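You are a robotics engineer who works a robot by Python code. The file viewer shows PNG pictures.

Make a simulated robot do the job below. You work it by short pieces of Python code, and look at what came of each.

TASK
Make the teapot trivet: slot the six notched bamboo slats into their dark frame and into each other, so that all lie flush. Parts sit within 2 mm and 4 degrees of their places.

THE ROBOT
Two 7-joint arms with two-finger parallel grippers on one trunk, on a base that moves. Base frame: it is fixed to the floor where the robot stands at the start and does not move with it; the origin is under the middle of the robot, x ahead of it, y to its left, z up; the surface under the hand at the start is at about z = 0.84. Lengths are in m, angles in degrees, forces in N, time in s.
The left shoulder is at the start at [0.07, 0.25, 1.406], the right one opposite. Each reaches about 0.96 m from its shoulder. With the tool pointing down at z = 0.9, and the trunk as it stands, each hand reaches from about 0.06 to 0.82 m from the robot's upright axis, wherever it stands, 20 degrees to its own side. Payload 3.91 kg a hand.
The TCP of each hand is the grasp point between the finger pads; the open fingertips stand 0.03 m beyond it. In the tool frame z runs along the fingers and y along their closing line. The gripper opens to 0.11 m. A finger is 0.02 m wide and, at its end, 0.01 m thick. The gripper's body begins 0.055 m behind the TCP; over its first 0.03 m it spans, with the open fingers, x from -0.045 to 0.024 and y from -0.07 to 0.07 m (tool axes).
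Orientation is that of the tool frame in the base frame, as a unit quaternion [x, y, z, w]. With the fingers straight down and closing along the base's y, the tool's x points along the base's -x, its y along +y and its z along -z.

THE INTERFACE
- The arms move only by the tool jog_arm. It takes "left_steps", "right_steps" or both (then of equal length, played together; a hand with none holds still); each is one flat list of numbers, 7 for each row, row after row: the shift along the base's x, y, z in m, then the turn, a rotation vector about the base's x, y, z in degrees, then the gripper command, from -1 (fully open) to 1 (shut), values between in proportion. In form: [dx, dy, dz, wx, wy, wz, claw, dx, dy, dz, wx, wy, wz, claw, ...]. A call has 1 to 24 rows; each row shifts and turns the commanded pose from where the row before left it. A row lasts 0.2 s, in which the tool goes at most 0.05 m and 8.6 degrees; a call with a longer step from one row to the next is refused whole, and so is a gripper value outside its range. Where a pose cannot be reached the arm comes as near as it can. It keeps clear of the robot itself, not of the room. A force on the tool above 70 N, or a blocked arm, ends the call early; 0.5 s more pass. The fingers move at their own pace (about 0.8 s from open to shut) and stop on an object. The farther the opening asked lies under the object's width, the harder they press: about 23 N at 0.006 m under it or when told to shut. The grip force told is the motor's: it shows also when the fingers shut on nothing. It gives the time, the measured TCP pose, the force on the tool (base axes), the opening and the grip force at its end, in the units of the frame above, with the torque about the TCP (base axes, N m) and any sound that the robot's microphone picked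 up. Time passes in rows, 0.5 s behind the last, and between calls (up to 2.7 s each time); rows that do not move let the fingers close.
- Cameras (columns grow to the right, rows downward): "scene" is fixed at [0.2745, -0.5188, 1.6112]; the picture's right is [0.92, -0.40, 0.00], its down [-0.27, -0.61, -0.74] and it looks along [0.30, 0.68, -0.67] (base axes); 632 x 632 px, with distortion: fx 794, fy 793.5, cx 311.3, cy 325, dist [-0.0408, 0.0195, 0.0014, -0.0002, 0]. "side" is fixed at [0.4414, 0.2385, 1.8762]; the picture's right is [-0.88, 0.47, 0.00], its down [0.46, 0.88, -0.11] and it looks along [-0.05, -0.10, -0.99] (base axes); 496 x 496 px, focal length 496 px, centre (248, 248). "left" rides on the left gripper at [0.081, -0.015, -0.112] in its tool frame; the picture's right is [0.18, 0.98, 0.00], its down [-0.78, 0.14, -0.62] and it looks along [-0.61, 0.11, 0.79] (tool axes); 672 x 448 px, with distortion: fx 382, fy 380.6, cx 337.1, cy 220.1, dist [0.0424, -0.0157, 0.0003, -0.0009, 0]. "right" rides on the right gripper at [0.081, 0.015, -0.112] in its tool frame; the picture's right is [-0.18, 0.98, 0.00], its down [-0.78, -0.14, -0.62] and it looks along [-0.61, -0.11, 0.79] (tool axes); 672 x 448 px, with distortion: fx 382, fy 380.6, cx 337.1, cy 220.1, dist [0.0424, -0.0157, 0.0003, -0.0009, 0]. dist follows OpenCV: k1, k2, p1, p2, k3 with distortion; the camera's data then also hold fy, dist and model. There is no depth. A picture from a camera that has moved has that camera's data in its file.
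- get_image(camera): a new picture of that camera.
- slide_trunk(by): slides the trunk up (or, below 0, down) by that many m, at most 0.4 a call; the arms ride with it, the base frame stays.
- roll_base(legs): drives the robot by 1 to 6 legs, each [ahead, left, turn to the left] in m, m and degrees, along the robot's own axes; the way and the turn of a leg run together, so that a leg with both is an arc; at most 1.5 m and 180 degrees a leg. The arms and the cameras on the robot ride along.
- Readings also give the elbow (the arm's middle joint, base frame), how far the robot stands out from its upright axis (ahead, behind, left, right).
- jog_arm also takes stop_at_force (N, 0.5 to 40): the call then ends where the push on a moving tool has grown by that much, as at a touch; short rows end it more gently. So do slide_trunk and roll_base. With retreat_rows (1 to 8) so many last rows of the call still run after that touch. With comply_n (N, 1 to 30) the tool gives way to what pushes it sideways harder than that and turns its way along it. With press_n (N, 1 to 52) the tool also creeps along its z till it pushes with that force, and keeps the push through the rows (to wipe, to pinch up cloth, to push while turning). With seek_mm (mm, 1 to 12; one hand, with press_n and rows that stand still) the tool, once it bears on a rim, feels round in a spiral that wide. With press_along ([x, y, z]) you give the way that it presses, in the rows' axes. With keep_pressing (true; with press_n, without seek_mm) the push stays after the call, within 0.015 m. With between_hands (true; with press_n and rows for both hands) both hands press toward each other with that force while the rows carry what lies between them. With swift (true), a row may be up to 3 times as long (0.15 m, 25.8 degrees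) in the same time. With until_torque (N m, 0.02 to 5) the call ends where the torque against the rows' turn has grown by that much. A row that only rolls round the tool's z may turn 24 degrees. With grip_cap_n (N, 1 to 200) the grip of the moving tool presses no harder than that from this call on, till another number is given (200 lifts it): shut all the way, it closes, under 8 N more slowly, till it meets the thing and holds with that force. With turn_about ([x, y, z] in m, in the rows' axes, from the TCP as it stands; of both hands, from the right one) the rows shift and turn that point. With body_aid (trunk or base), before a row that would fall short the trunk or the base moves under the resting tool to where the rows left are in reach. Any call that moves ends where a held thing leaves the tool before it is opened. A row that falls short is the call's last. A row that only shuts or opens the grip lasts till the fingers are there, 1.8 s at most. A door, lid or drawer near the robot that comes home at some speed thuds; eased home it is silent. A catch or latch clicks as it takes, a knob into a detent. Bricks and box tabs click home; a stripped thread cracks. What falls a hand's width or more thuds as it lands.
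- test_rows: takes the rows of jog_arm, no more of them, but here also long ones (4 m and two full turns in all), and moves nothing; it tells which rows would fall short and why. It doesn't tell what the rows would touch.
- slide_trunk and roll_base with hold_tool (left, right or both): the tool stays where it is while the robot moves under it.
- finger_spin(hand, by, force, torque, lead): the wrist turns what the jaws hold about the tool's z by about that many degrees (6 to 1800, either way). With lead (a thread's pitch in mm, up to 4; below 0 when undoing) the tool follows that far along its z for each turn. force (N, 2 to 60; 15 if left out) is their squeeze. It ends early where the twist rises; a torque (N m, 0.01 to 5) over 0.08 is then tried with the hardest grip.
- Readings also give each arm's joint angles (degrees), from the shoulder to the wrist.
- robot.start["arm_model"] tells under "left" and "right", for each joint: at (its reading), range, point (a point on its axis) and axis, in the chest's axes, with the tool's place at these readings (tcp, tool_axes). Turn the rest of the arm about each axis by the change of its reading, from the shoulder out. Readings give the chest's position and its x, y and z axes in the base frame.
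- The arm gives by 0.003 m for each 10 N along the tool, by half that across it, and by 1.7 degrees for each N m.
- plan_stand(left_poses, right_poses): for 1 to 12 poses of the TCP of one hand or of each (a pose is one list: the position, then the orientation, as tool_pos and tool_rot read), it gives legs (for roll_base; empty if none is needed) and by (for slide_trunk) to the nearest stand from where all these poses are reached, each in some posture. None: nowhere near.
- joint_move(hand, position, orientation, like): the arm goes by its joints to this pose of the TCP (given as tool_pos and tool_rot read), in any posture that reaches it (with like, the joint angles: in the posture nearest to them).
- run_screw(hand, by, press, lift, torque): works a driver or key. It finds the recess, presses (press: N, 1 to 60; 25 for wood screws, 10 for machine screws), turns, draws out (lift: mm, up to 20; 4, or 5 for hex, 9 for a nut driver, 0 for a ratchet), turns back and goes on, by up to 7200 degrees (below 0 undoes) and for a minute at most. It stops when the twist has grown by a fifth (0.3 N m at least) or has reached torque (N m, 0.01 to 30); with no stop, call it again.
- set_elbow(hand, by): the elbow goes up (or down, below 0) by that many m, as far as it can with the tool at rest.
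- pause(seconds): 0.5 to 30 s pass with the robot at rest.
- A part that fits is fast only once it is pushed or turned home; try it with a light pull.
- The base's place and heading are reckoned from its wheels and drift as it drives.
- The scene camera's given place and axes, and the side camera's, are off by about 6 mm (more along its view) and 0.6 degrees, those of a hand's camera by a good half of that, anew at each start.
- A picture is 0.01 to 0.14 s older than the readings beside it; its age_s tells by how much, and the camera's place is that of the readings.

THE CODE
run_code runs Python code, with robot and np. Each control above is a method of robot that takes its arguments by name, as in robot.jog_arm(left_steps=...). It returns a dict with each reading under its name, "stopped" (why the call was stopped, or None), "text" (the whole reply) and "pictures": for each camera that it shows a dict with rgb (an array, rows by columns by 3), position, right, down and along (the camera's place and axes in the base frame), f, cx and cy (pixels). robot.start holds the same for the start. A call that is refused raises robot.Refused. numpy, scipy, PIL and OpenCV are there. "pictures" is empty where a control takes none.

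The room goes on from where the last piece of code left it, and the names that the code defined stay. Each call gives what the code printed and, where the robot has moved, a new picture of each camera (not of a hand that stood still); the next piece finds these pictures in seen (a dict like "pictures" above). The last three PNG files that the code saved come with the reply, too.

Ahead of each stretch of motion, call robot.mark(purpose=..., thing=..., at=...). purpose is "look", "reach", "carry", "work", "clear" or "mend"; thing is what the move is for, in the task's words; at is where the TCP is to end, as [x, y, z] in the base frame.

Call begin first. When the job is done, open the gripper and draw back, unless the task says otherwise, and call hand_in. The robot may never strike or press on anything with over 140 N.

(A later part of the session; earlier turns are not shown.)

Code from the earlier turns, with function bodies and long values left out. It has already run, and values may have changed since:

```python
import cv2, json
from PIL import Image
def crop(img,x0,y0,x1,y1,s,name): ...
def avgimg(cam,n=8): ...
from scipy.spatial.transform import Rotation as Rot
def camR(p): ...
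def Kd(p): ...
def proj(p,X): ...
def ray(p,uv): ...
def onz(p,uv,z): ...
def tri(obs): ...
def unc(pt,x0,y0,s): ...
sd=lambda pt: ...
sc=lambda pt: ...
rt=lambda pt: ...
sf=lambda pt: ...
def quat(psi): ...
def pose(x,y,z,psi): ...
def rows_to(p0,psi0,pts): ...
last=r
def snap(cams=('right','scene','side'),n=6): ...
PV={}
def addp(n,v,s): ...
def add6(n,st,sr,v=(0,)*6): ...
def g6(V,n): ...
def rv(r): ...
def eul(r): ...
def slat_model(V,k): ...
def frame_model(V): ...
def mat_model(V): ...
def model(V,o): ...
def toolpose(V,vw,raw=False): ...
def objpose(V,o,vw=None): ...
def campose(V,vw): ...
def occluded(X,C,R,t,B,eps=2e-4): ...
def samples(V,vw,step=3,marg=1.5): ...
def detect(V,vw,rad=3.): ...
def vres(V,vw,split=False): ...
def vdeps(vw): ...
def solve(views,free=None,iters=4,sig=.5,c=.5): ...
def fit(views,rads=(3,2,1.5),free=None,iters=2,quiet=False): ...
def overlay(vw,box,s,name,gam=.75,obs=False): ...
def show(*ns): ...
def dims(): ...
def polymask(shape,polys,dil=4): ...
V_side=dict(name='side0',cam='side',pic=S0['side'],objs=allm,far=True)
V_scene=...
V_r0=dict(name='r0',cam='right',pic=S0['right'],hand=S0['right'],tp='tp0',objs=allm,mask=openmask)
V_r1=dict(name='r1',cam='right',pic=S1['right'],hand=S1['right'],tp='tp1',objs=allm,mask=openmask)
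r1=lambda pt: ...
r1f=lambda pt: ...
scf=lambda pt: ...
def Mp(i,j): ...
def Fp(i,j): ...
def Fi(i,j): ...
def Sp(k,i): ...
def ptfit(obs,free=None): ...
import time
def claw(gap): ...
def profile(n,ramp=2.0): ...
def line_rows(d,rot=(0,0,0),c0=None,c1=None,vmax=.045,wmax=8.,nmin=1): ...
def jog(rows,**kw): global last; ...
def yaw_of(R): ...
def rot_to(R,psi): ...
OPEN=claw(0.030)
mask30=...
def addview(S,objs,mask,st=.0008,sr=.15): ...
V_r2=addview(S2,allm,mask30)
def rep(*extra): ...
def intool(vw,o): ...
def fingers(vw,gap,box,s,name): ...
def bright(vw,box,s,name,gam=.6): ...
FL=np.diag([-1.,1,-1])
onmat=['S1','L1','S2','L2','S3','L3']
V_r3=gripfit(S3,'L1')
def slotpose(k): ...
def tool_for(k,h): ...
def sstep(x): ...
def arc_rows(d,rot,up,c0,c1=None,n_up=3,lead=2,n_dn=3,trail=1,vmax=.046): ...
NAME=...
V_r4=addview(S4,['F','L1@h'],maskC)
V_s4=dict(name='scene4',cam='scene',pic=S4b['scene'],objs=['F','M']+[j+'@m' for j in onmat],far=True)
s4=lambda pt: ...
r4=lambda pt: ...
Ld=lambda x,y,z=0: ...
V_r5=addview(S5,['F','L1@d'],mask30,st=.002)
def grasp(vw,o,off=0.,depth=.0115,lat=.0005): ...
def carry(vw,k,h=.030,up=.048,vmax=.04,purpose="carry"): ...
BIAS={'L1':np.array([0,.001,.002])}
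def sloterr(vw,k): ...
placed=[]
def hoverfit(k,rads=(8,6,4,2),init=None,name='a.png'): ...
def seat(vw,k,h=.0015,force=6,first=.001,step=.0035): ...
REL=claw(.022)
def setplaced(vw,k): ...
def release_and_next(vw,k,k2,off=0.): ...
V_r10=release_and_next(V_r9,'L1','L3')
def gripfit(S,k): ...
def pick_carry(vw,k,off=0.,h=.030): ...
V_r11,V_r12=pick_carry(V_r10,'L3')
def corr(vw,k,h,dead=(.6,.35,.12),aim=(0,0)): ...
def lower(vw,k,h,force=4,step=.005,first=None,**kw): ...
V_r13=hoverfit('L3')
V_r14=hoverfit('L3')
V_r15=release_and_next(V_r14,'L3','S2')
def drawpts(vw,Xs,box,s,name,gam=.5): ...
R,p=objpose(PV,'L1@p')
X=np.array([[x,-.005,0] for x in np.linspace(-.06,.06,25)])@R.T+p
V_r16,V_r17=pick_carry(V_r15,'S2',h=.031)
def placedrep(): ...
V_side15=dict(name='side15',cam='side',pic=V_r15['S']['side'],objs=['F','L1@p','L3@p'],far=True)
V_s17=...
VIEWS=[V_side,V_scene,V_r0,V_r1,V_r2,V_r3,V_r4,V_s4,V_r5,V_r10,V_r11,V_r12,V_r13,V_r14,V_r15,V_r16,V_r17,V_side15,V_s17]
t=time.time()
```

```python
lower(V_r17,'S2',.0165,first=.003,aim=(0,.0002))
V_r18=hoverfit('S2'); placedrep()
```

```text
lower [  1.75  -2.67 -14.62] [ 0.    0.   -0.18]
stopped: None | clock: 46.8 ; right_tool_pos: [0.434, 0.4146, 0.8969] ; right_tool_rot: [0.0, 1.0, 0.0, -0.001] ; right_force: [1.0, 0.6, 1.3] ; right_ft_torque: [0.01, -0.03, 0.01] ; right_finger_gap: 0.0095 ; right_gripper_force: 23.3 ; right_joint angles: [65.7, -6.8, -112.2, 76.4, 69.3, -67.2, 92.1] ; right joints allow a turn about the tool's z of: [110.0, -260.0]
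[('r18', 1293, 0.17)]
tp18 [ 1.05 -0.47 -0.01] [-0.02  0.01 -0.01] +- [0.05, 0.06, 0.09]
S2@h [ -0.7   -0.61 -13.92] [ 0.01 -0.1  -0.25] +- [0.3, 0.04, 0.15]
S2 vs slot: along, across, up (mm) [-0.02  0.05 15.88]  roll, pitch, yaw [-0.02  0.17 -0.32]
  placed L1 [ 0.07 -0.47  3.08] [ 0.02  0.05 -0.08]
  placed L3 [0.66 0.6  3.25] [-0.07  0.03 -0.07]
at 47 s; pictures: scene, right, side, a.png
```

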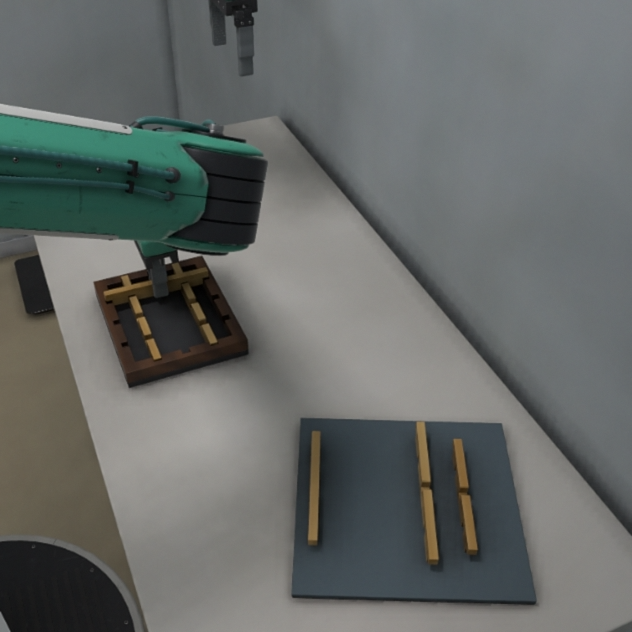

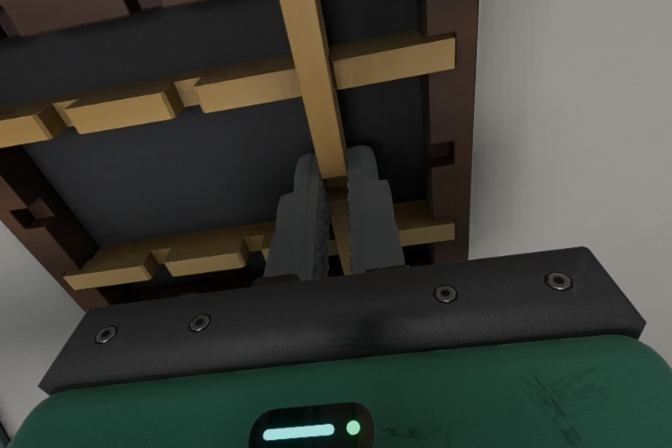

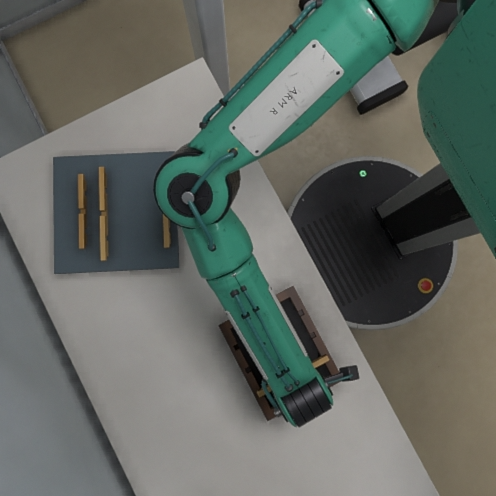

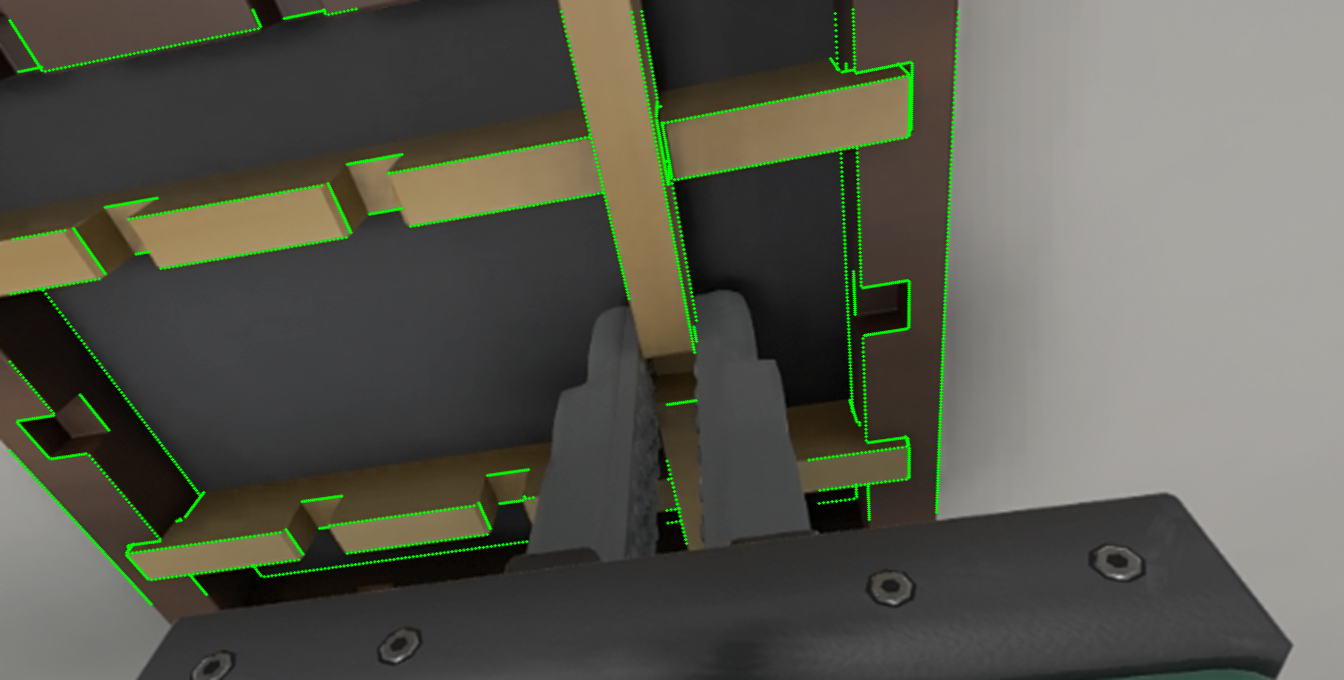

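```python
lower(V_r18,'S2',.001,force=6,step=.0035,first=.001,aim=(0,.0001))
V_r19=hoverfit('S2'); placedrep()
crop(V_r19['S']['scene']['rgb'],85,245,255,400,6,'b.png')
```

```text
lower [  0.05   0.06 -14.88] [0.   0.   0.32]
stopped: stopped in row 5 (right hand): the force on the tool changed by as much as was asked; the commanded pose now lies on the row's line, as far along as the tool got | clock: 48.5 ; right_tool_pos: [0.4346, 0.4152, 0.8849] ; right_tool_rot: [-0.004, 1.0, -0.001, -0.001] ; right_force: [0.0, -0.2, 0.2] ; right_ft_torque: [0.02, 0.03, 0.02] ; right_finger_gap: 0.0095 ; right_gripper_force: 23.1 ; right_joint angles: [64.5, -7.1, -112.5, 74.5, 68.7, -66.5, 90.8] ; right joints allow a turn about the tool's z of: [110.0, -260.0] ; stopped in row 5 (right hand): the force on the tool changed by as much as was asked; the commanded pose now lies on the row's line, as far along as the tool got
[('r19', 1158, 0.17)]
tp19 [ 0.19 -0.62  1.38] [ 0.01 -0.12  0.04] +- [0.04, 0.05, 0.09]
S2@h [ -0.7   -0.59 -13.92] [ 0.01 -0.1  -0.28] +- [0.3, 0.05, 0.15]
S2 vs slot: along, across, up (mm) [ 0.52 -0.    3.42]  roll, pitch, yaw [-0.07  0.15  0.16]
  placed L1 [-0.17 -0.39  3.07] [0.   0.09 0.1 ]
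  placed L3 [0.07 0.37 3.21] [ 0.01  0.03 -0.13]
at 49 s; pictures: scene, right, side, a.png, b.png
```

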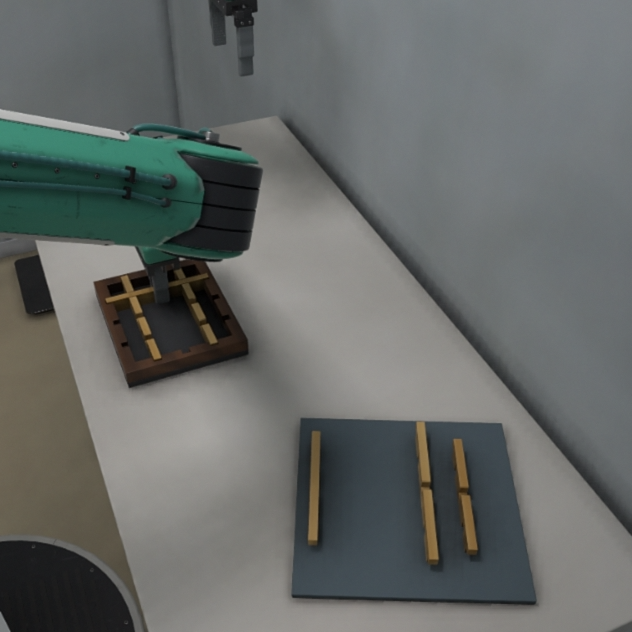

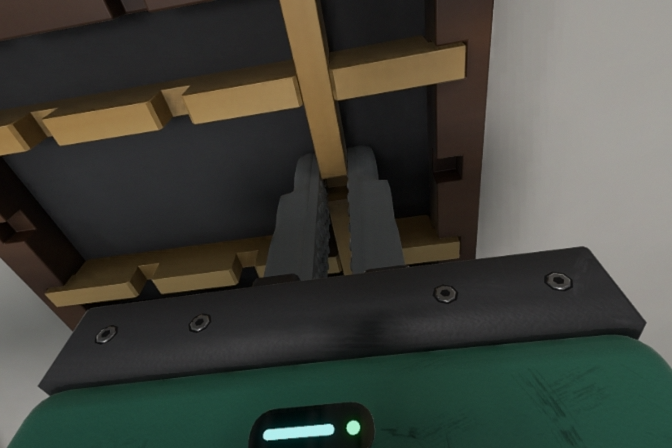

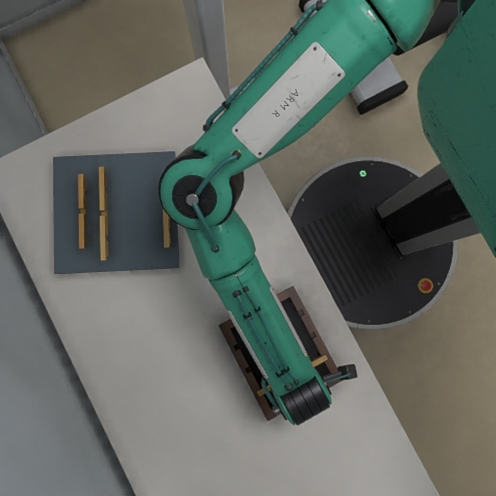

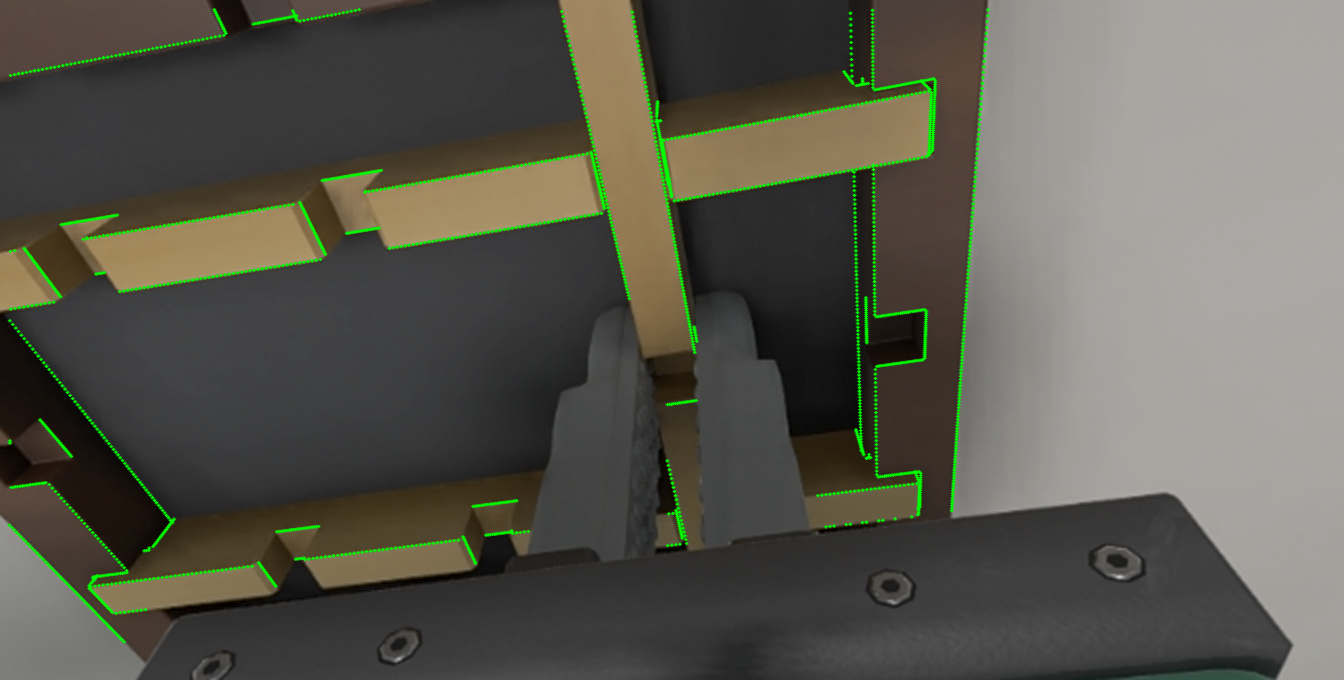

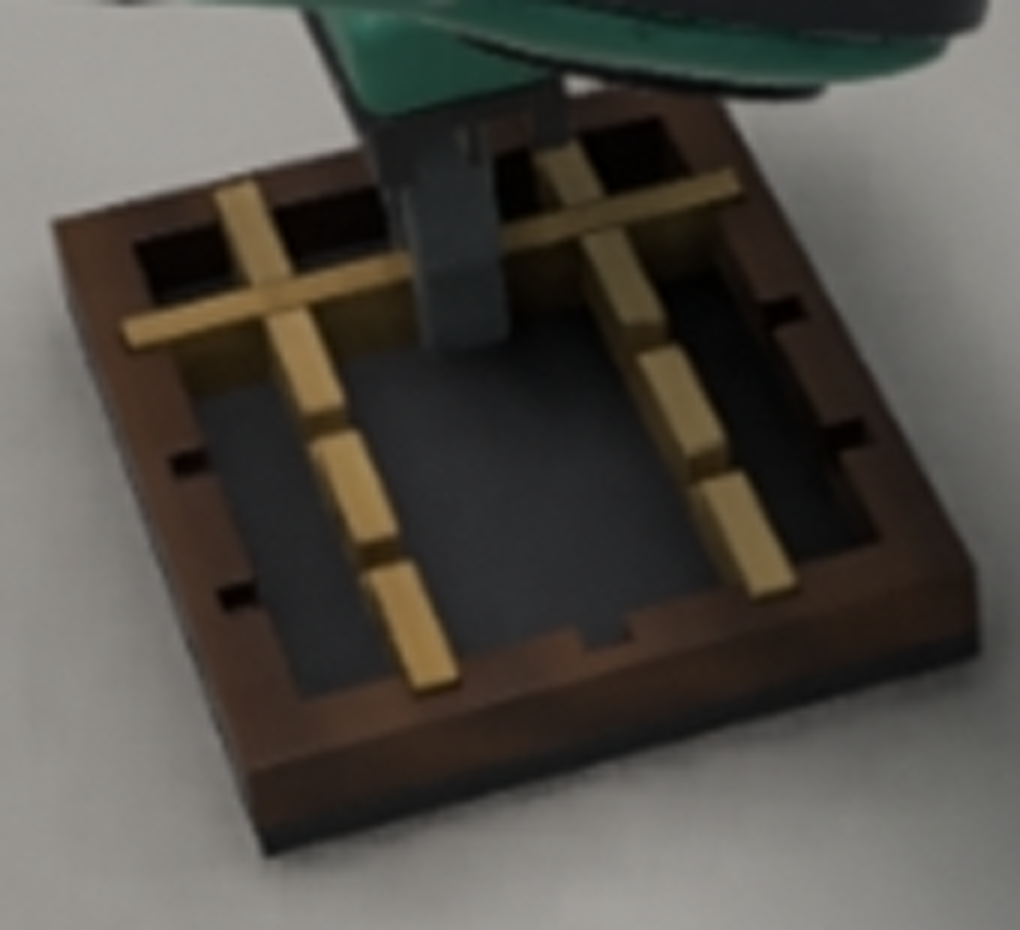

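```python
def release_and_next(vw,k,k2,off=0.,bias=(.0005,-.001,.0003)):
    setplaced(vw,k); Rt,t=toolpose(PV,vw); R,p=objpose(PV,k2+'@m')
    tgt=p+R@[off,.0005,.052]; rot=Rot.from_matrix(R@FL@Rt.T).as_rotvec(degrees=True)
    rows=arc_rows(tgt-t+bias,rot,.052,REL,OPEN,n_dn=2,trail=0)
    tr=robot.test_rows(right_steps=[float(v) for r_ in rows for v in r_])['text']; print(tr,len(rows)); assert 'every row' in tr
    robot.mark(purpose="clear",thing=NAME[k],at=[float(v) for v in t+[0,0,.04]])
    jog([[0]*6+[REL]])
    assert last['right_finger_gap']>.018
    robot.mark(purpose="reach",thing=NAME[k2],at=[float(v) for v in p+R@[off,0,.0135]])
    jog(rows)
    S=snap(); v=addview(S,['M']+[j+'@m' for j in onmat],mask30,st=.0015)
    fit([v],(8,6,4,2,1.5),free=lambda n:n.startswith(v['tp']+'.')); show(v['tp']); print(intool(v,k2+'@m'))
    overlay(v,(0,0,672,340),2,'a.png'); crop(S['side']['rgb'],205,275,355,430,5,'b.png'); return v
V_r20=release_and_next(V_r19,'S2','S3')
```

```text
every row is in reach 16
stopped: None | clock: 49.2 ; right_tool_pos: [0.4345, 0.4148, 0.8848] ; right_tool_rot: [-0.004, 1.0, -0.001, -0.002] ; right_force: [-0.4, -0.1, 0.1] ; right_mean force: [-0.27, 0.05, -0.3] ; right_ft_torque: [0.02, -0.03, 0.04] ; right_finger_gap: 0.0225 ; right_gripper_force: 0.1 ; right_joint angles: [64.5, -7.1, -112.5, 74.5, 68.8, -66.5, 90.8] ; right joints allow a turn about the tool's z of: [110.0, -260.0]
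stopped: None | clock: 53.5 ; right_tool_pos: [0.6622, -0.0784, 0.9191] ; right_tool_rot: [-0.537, 0.844, 0.0, 0.003] ; right_force: [0.5, 0.8, -0.9] ; right_ft_torque: [-0.02, 0.01, 0.01] ; right_finger_gap: 0.0283 ; right_gripper_force: 0.1 ; right_joint angles: [75.1, 37.9, -112.3, 66.9, 90.9, -55.9, -33.8] ; right joints allow a turn about the tool's z of: [210.0, -130.0]
[('r20', 617, 0.2)]
tp20 [-0.57 -1.69  0.49] [ 0.04 -0.06 -0.08] +- [0.09, 0.13, 0.1]
(array([-0.0001, -0.0004, -0.0516]), array([0.0044, 0.0062, 0.0043]))
at 54 s; pictures: scene, right, side, a.png, b.png
```

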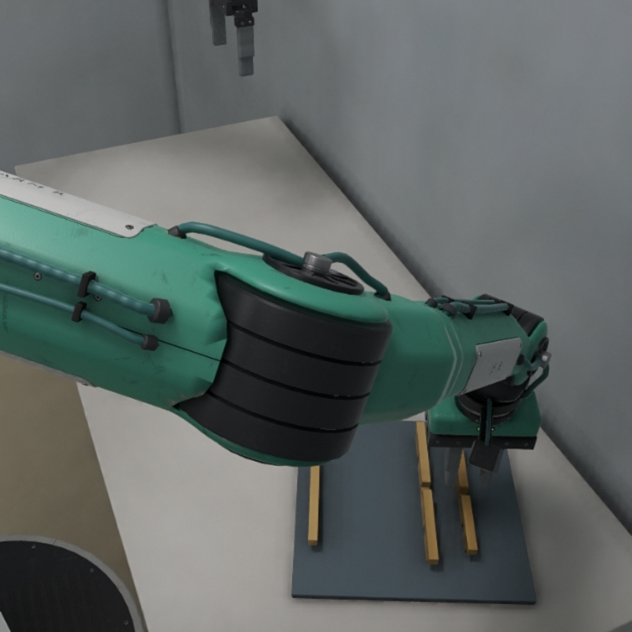

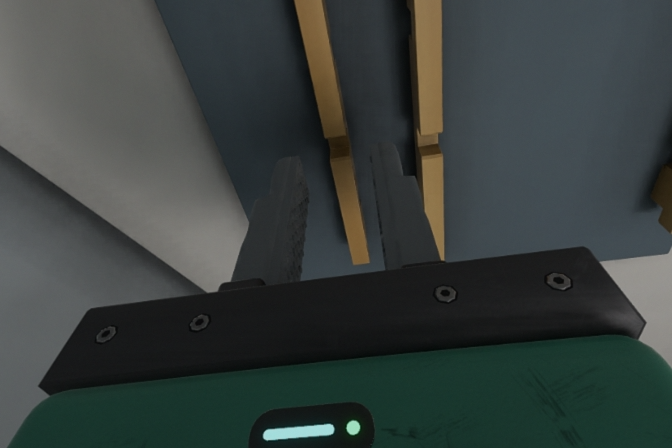

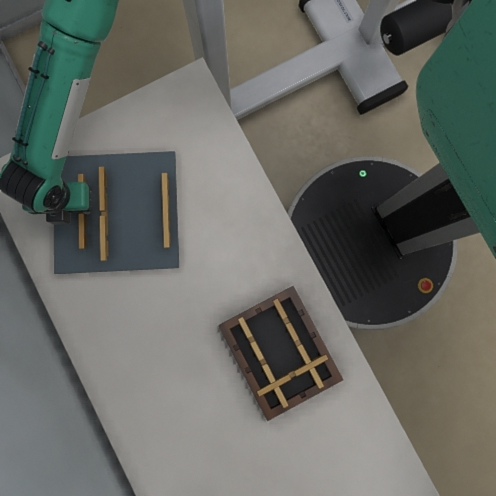

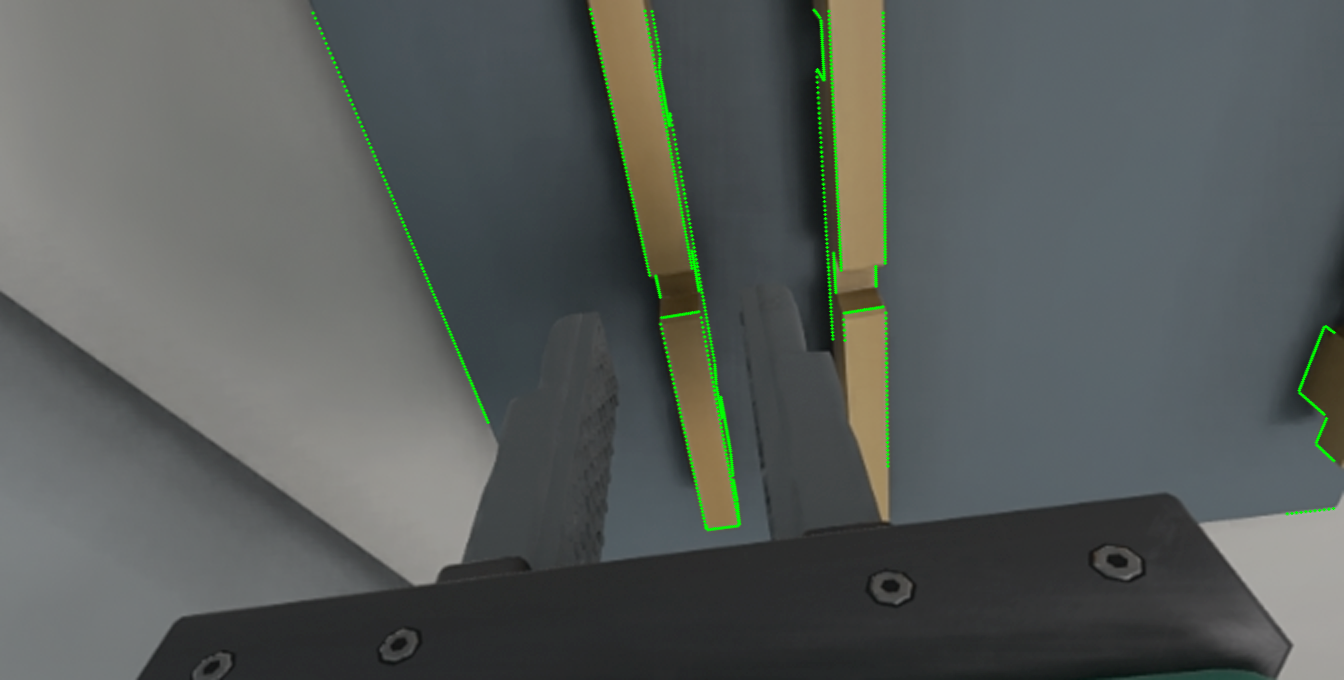

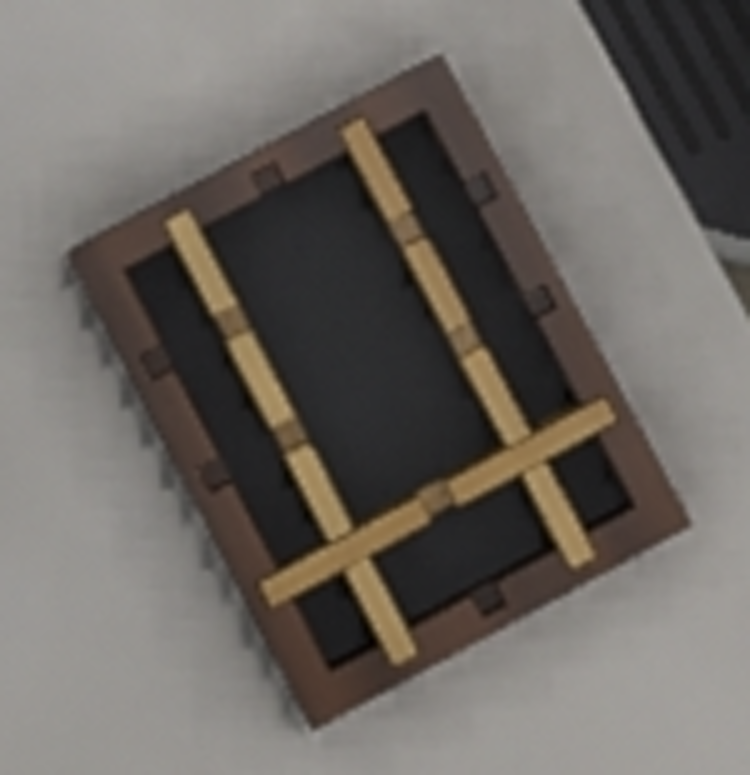

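```python
def pick_carry(vw,k,off=0.,h=.031,bias=(0,0,0)):
    grasp(vw,k+'@m',off=off,depth=.0138)
    assert .008<last['right_finger_gap']<.011 and not last['stopped']
    v=gripfit(snap(('right',)),k); overlay(v,(0,0,672,340),2,'b.png')
    BIAS[k]=np.array(bias)
    carry(v,k,h=h,up=.050,vmax=.036)
    return v,(None if last['stopped'] else hoverfit(k))
V_r21,V_r22=pick_carry(V_r20,'S3',bias=(0,0,-.0003))
placedrep()
def sceneov(v,k,name='c.png'):
    vs=dict(name='s',cam='scene',pic=v['S']['scene'],hand=v['hand'],tp=v['tp'],objs=v['objs'],far=True); overlay(vs,(85,245,255,400),6,name); return vs
if V_r22: sceneov(V_r22,'S3')
```

```text
grasp delta [  0.2   0.1 -37.8] [-0.22  0.38  0.25]
stopped: None | clock: 55.4 ; right_tool_pos: [0.6626, -0.0783, 0.8807] ; right_tool_rot: [-0.541, 0.841, 0.001, -0.003] ; right_force: [-0.1, 0.2, 0.3] ; right_mean force: [0.17, 0.2, 0.47] ; right_ft_torque: [-0.02, -0.05, 0.01] ; right_finger_gap: 0.0094 ; right_gripper_force: 22.9 ; right_joint angles: [71.7, 34.5, -113.2, 60.8, 92.5, -53.5, -36.9] ; right joints allow a turn about the tool's z of: [210.0, -130.0]
[('r21', 551, 0.14)]
tp21 [-0.66 -0.13  0.27] [0.07 0.04 0.05] +- [0.05, 0.2, 0.13]
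S3@m [662.36 -78.81   0.  ] [ 0.    0.   65.24] +- [0.27, 0.3, 0.0]
S3@g@m [662.77 -79.     0.  ] [ 0.    0.   65.31] +- [0.22, 0.45, 0.0]
S3@h [  0.1   -0.55 -13.89] [ 0.   -0.3  -0.21] +- [0.0, 0.0, 0.0]
every row is in reach 18 [0.4338 0.3141 0.9127] [ -0.2164  -0.139  -65.2044]
stopped: None | clock: 60.1 ; right_tool_pos: [0.4333, 0.3144, 0.9129] ; right_tool_rot: [-0.003, 1.0, -0.002, -0.003] ; right_force: [-0.9, -0.8, -0.2] ; right_ft_torque: [0.05, -0.04, 0.0] ; right_finger_gap: 0.0094 ; right_gripper_force: 23.1 ; right_joint angles: [68.4, 7.6, -112.4, 92.4, 65.6, -67.6, 93.7] ; right joints allow a turn about the tool's z of: [130.0, -270.0]
[('r22', 1381, 0.15)]
tp22 [-0.24 -0.09  0.13] [-0.06 -0.07 -0.13] +- [0.08, 0.1, 0.1]
S3@h [  0.11  -0.63 -13.92] [ 0.01 -0.31 -0.18] +- [0.3, 0.04, 0.15]
S3 vs slot: along, across, up (mm) [-0.49 -0.74 31.63]  roll, pitch, yaw [-0.38 -0.06  0.01]
  placed L1 [-0.32 -0.44  2.98] [ 0.02 -0.07  0.09]
  placed L3 [-0.16  0.27  3.19] [-0.1  -0.05  0.01]
  placed S2 [-0.36  0.06  3.19] [-0.07 -0.    0.18]
at 60 s; pictures: scene, right, side, b.png, a.png, c.png
```

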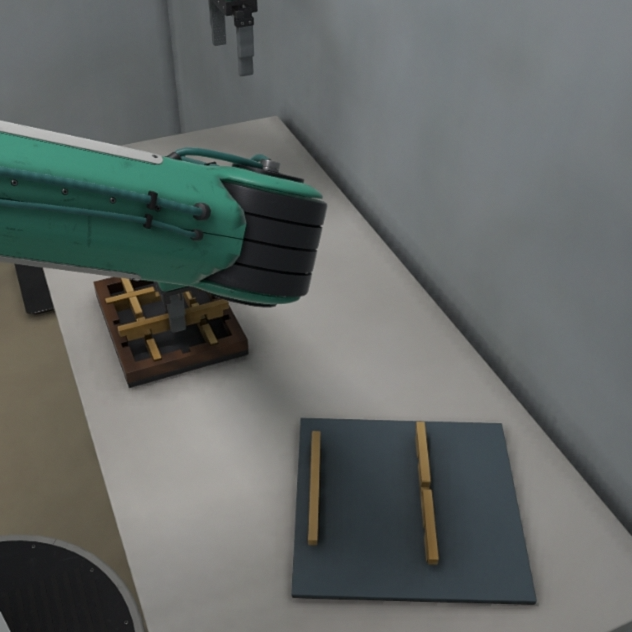

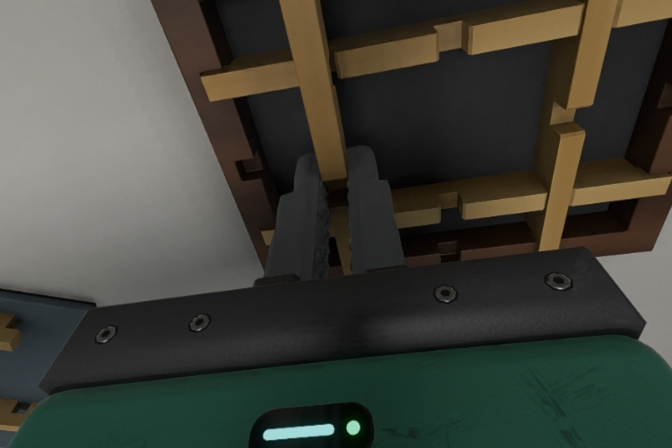

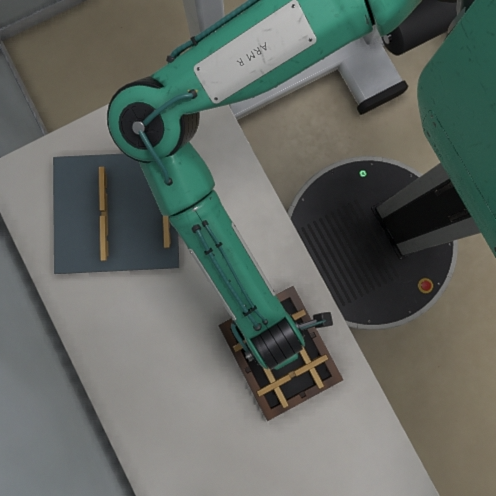

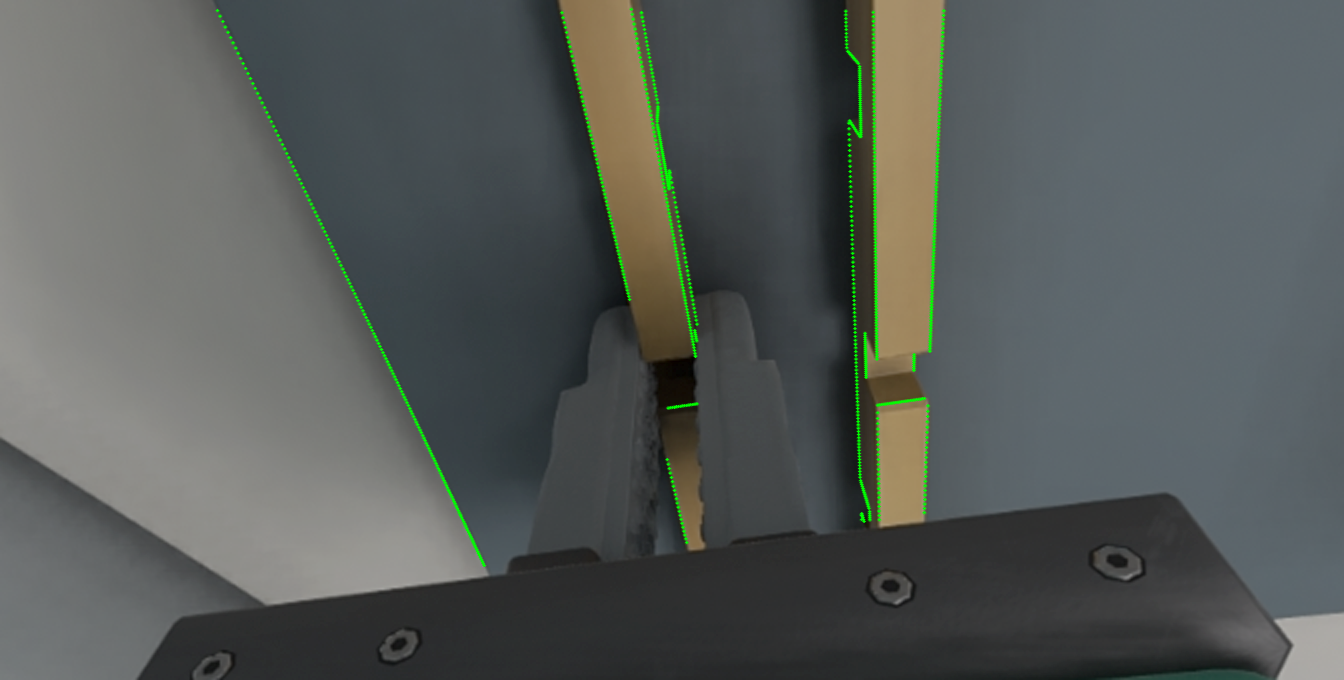

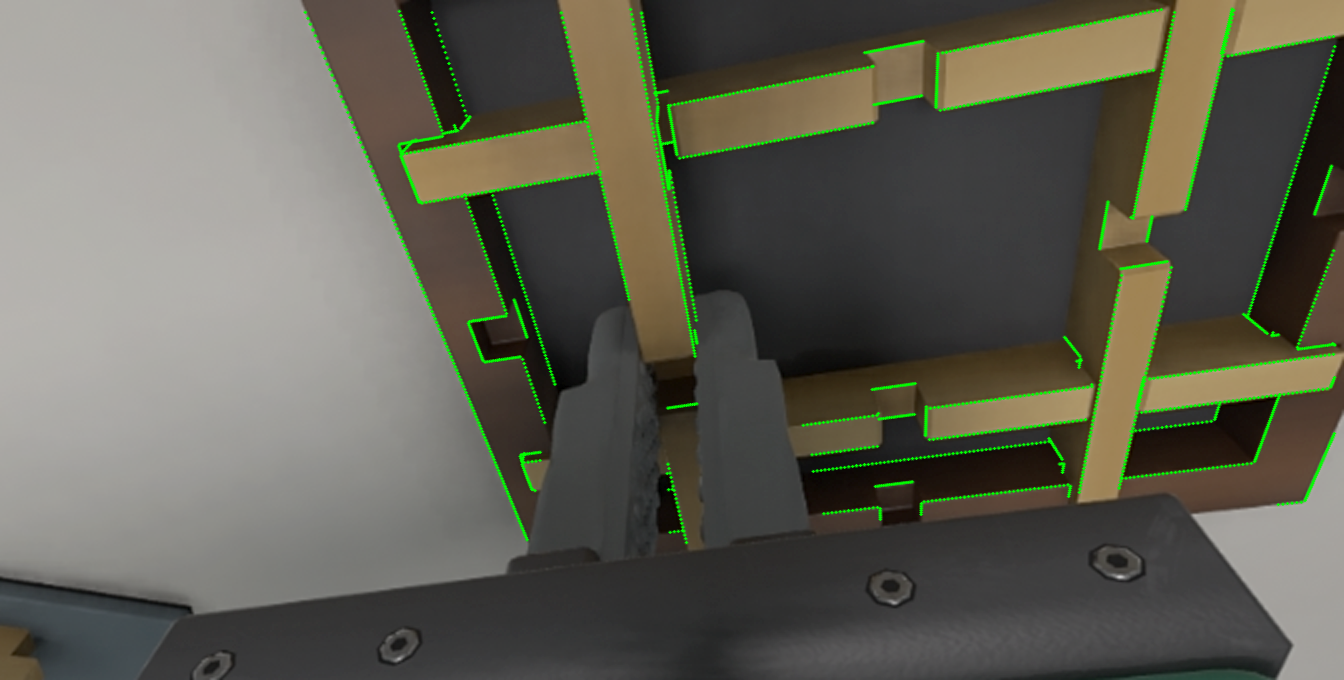

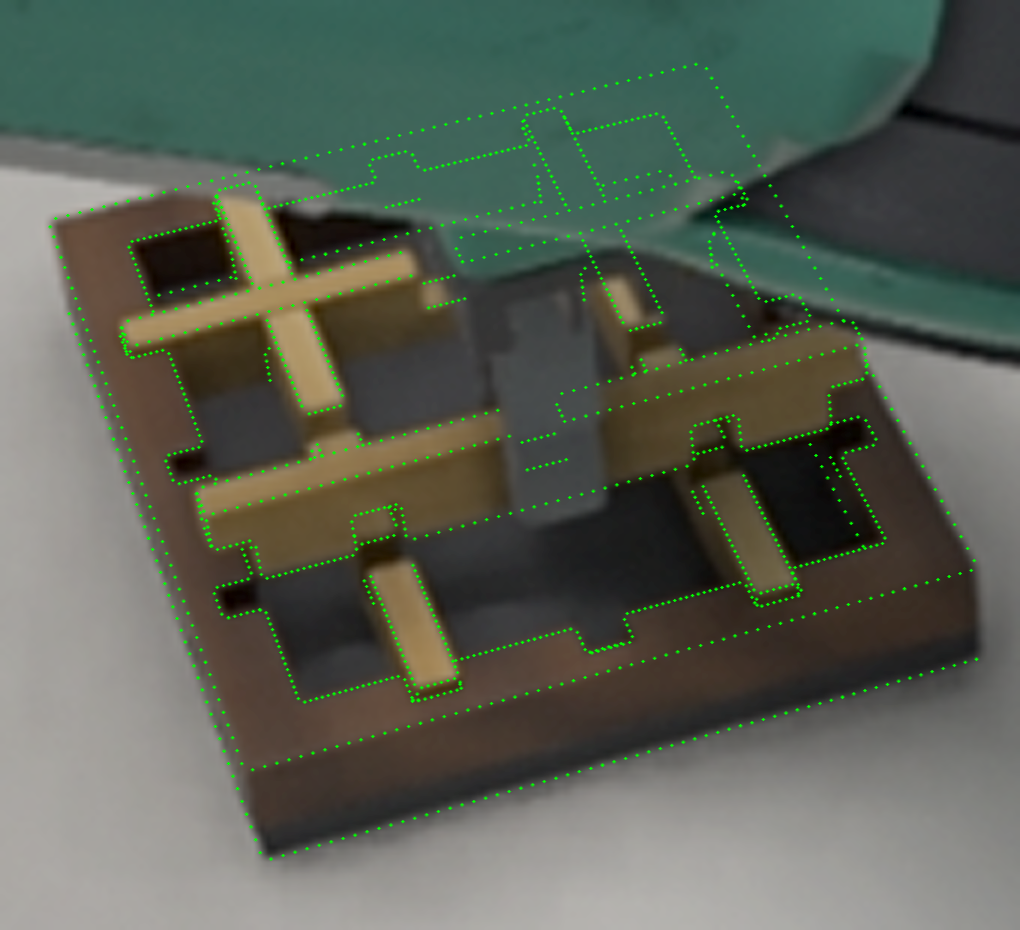

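```python
lower(V_r22,'S3',.0168,first=.003,aim=(.0002,-.0001))
V_r23=hoverfit('S3'); placedrep()
vs=sceneov(V_r23,'S3'); overlay(vs,(105,295,245,365),9,'c.png')
```

```text
lower [  0.68   0.71 -14.83] [0. 0. 0.]
stopped: None | clock: 61.3 ; right_tool_pos: [0.4339, 0.3136, 0.8984] ; right_tool_rot: [-0.003, 1.0, -0.002, -0.002] ; right_force: [0.1, -0.8, 0.3] ; right_ft_torque: [0.01, 0.0, -0.01] ; right_finger_gap: 0.0094 ; right_gripper_force: 23.0 ; right_joint angles: [67.0, 7.1, -112.8, 90.4, 64.8, -66.7, 92.9] ; right joints allow a turn about the tool's z of: [130.0, -270.0]
[('r23', 1267, 0.14)]
tp23 [-0.28 -0.17  0.81] [-0.08  0.05 -0.03] +- [0.08, 0.09, 0.11]
S3@h [  0.1   -0.62 -13.91] [ 0.01 -0.31 -0.17] +- [0.3, 0.05, 0.15]
S3 vs slot: along, across, up (mm) [ 0.59 -0.58 16.91]  roll, pitch, yaw [-0.45 -0.07  0.03]
  placed L1 [-0.3  -0.34  3.04] [ 0.05 -0.07  0.12]
  placed L3 [-0.2   0.16  3.05] [-0.09 -0.02  0.16]
  placed S2 [-0.47  0.03  3.23] [-0.08 -0.01  0.18]
at 61 s; pictures: scene, right, side, a.png, c.png
```

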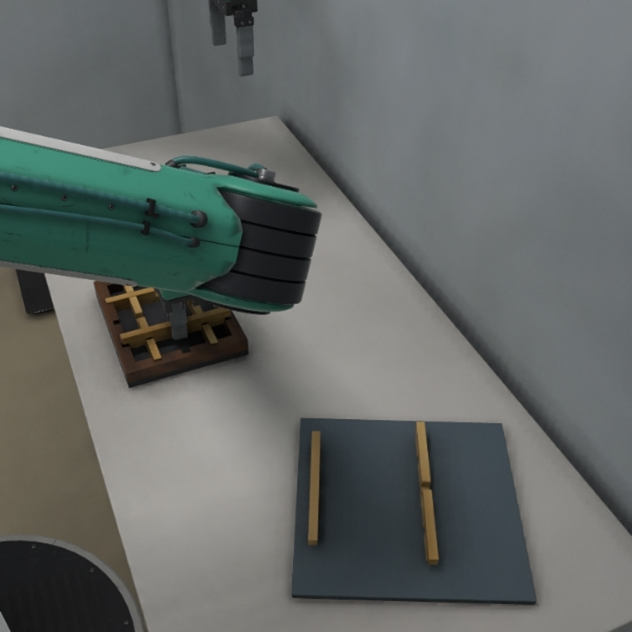

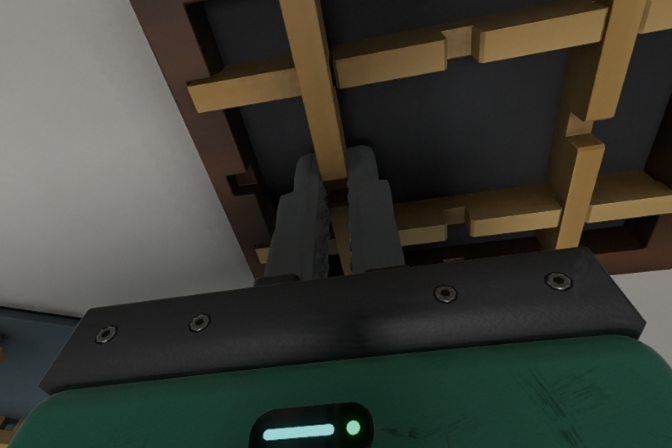

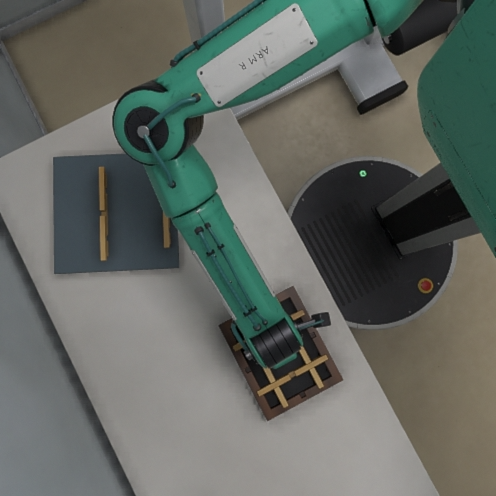

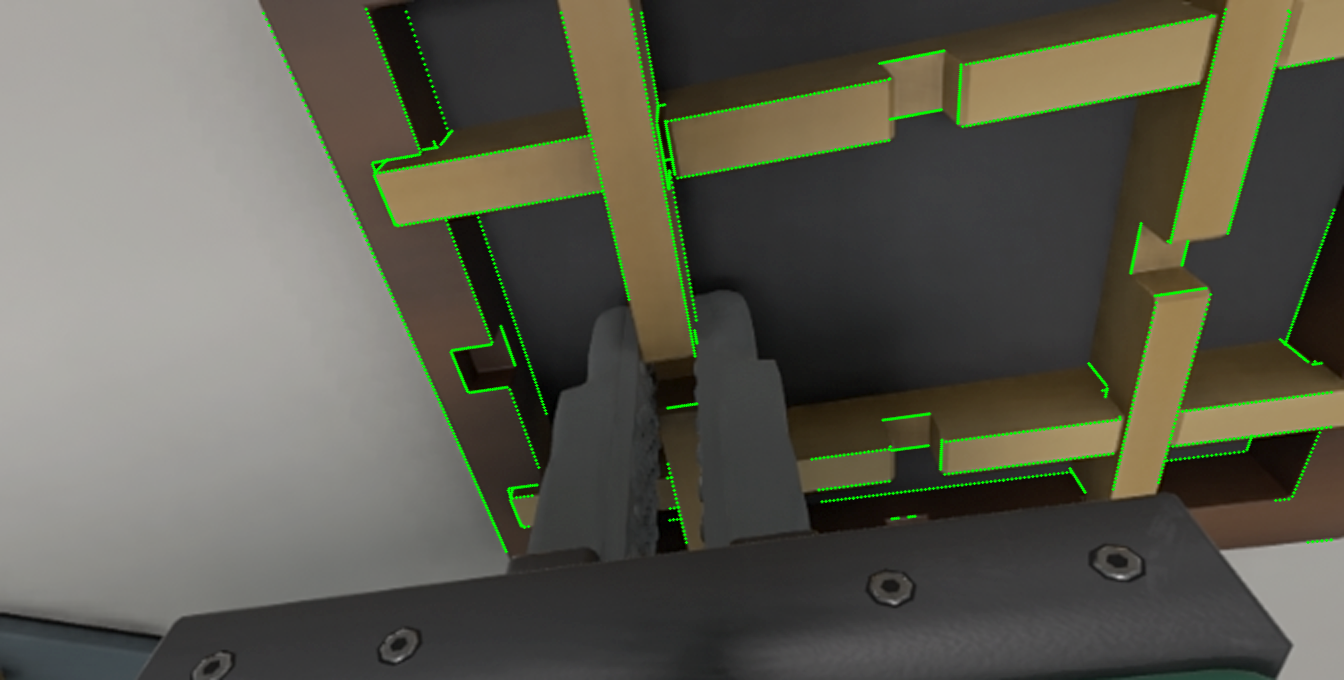

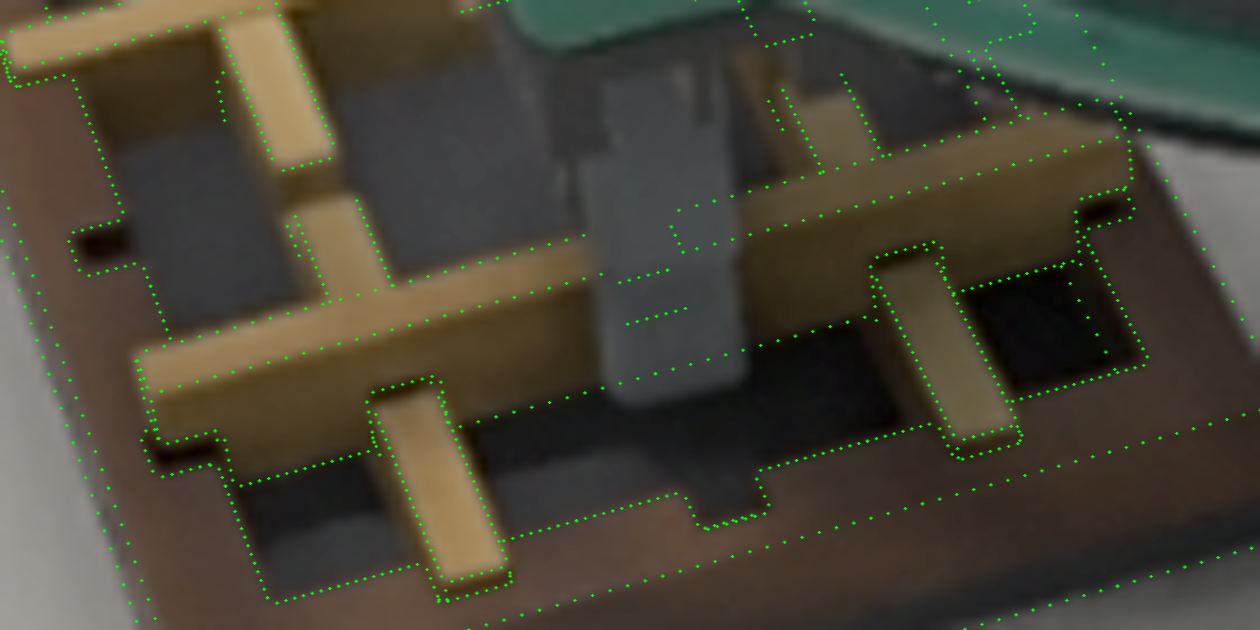

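```python
lower(V_r23,'S3',.001,force=6,step=.0035,first=.001,aim=(.0002,-.00005))
V_r24=hoverfit('S3'); placedrep()
crop(V_r24['S']['scene']['rgb'],85,245,255,400,6,'b.png')
```

```text
lower [ -0.4    0.61 -15.91] [0. 0. 0.]
stopped: stopped in row 5 (right hand): the force on the tool changed by as much as was asked; the commanded pose now lies on the row's line, as far along as the tool got | clock: 62.8 ; right_tool_pos: [0.4333, 0.3163, 0.891] ; right_tool_rot: [-0.004, 1.0, -0.002, -0.003] ; right_force: [0.3, -1.0, -1.0] ; right_ft_torque: [-0.02, 0.01, 0.02] ; right_finger_gap: 0.0094 ; right_gripper_force: 23.0 ; right_joint angles: [66.3, 6.8, -112.9, 89.4, 64.4, -66.3, 92.6] ; right joints allow a turn about the tool's z of: [130.0, -270.0] ; stopped in row 5 (right hand): the force on the tool changed by as much as was asked; the commanded pose now lies on the row's line, as far along as the tool got
[('r24', 1262, 0.14)]
tp24 [ 0.61 -0.31  0.66] [-0.12 -0.01 -0.06] +- [0.07, 0.09, 0.1]
S3@h [  0.1   -0.62 -13.93] [ 0.01 -0.31 -0.2 ] +- [0.3, 0.04, 0.14]
S3 vs slot: along, across, up (mm) [ 0.3   0.71 10.01]  roll, pitch, yaw [-0.41  0.02  0.08]
  placed L1 [ 0.24 -0.26  2.99] [ 0.03 -0.05 -0.05]
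  placed L3 [0.31 0.25 3.04] [-0.12 -0.02  0.06]
  placed S2 [-0.37  0.08  3.14] [-0.05  0.    0.08]
at 63 s; pictures: scene, right, side, a.png, b.png
```

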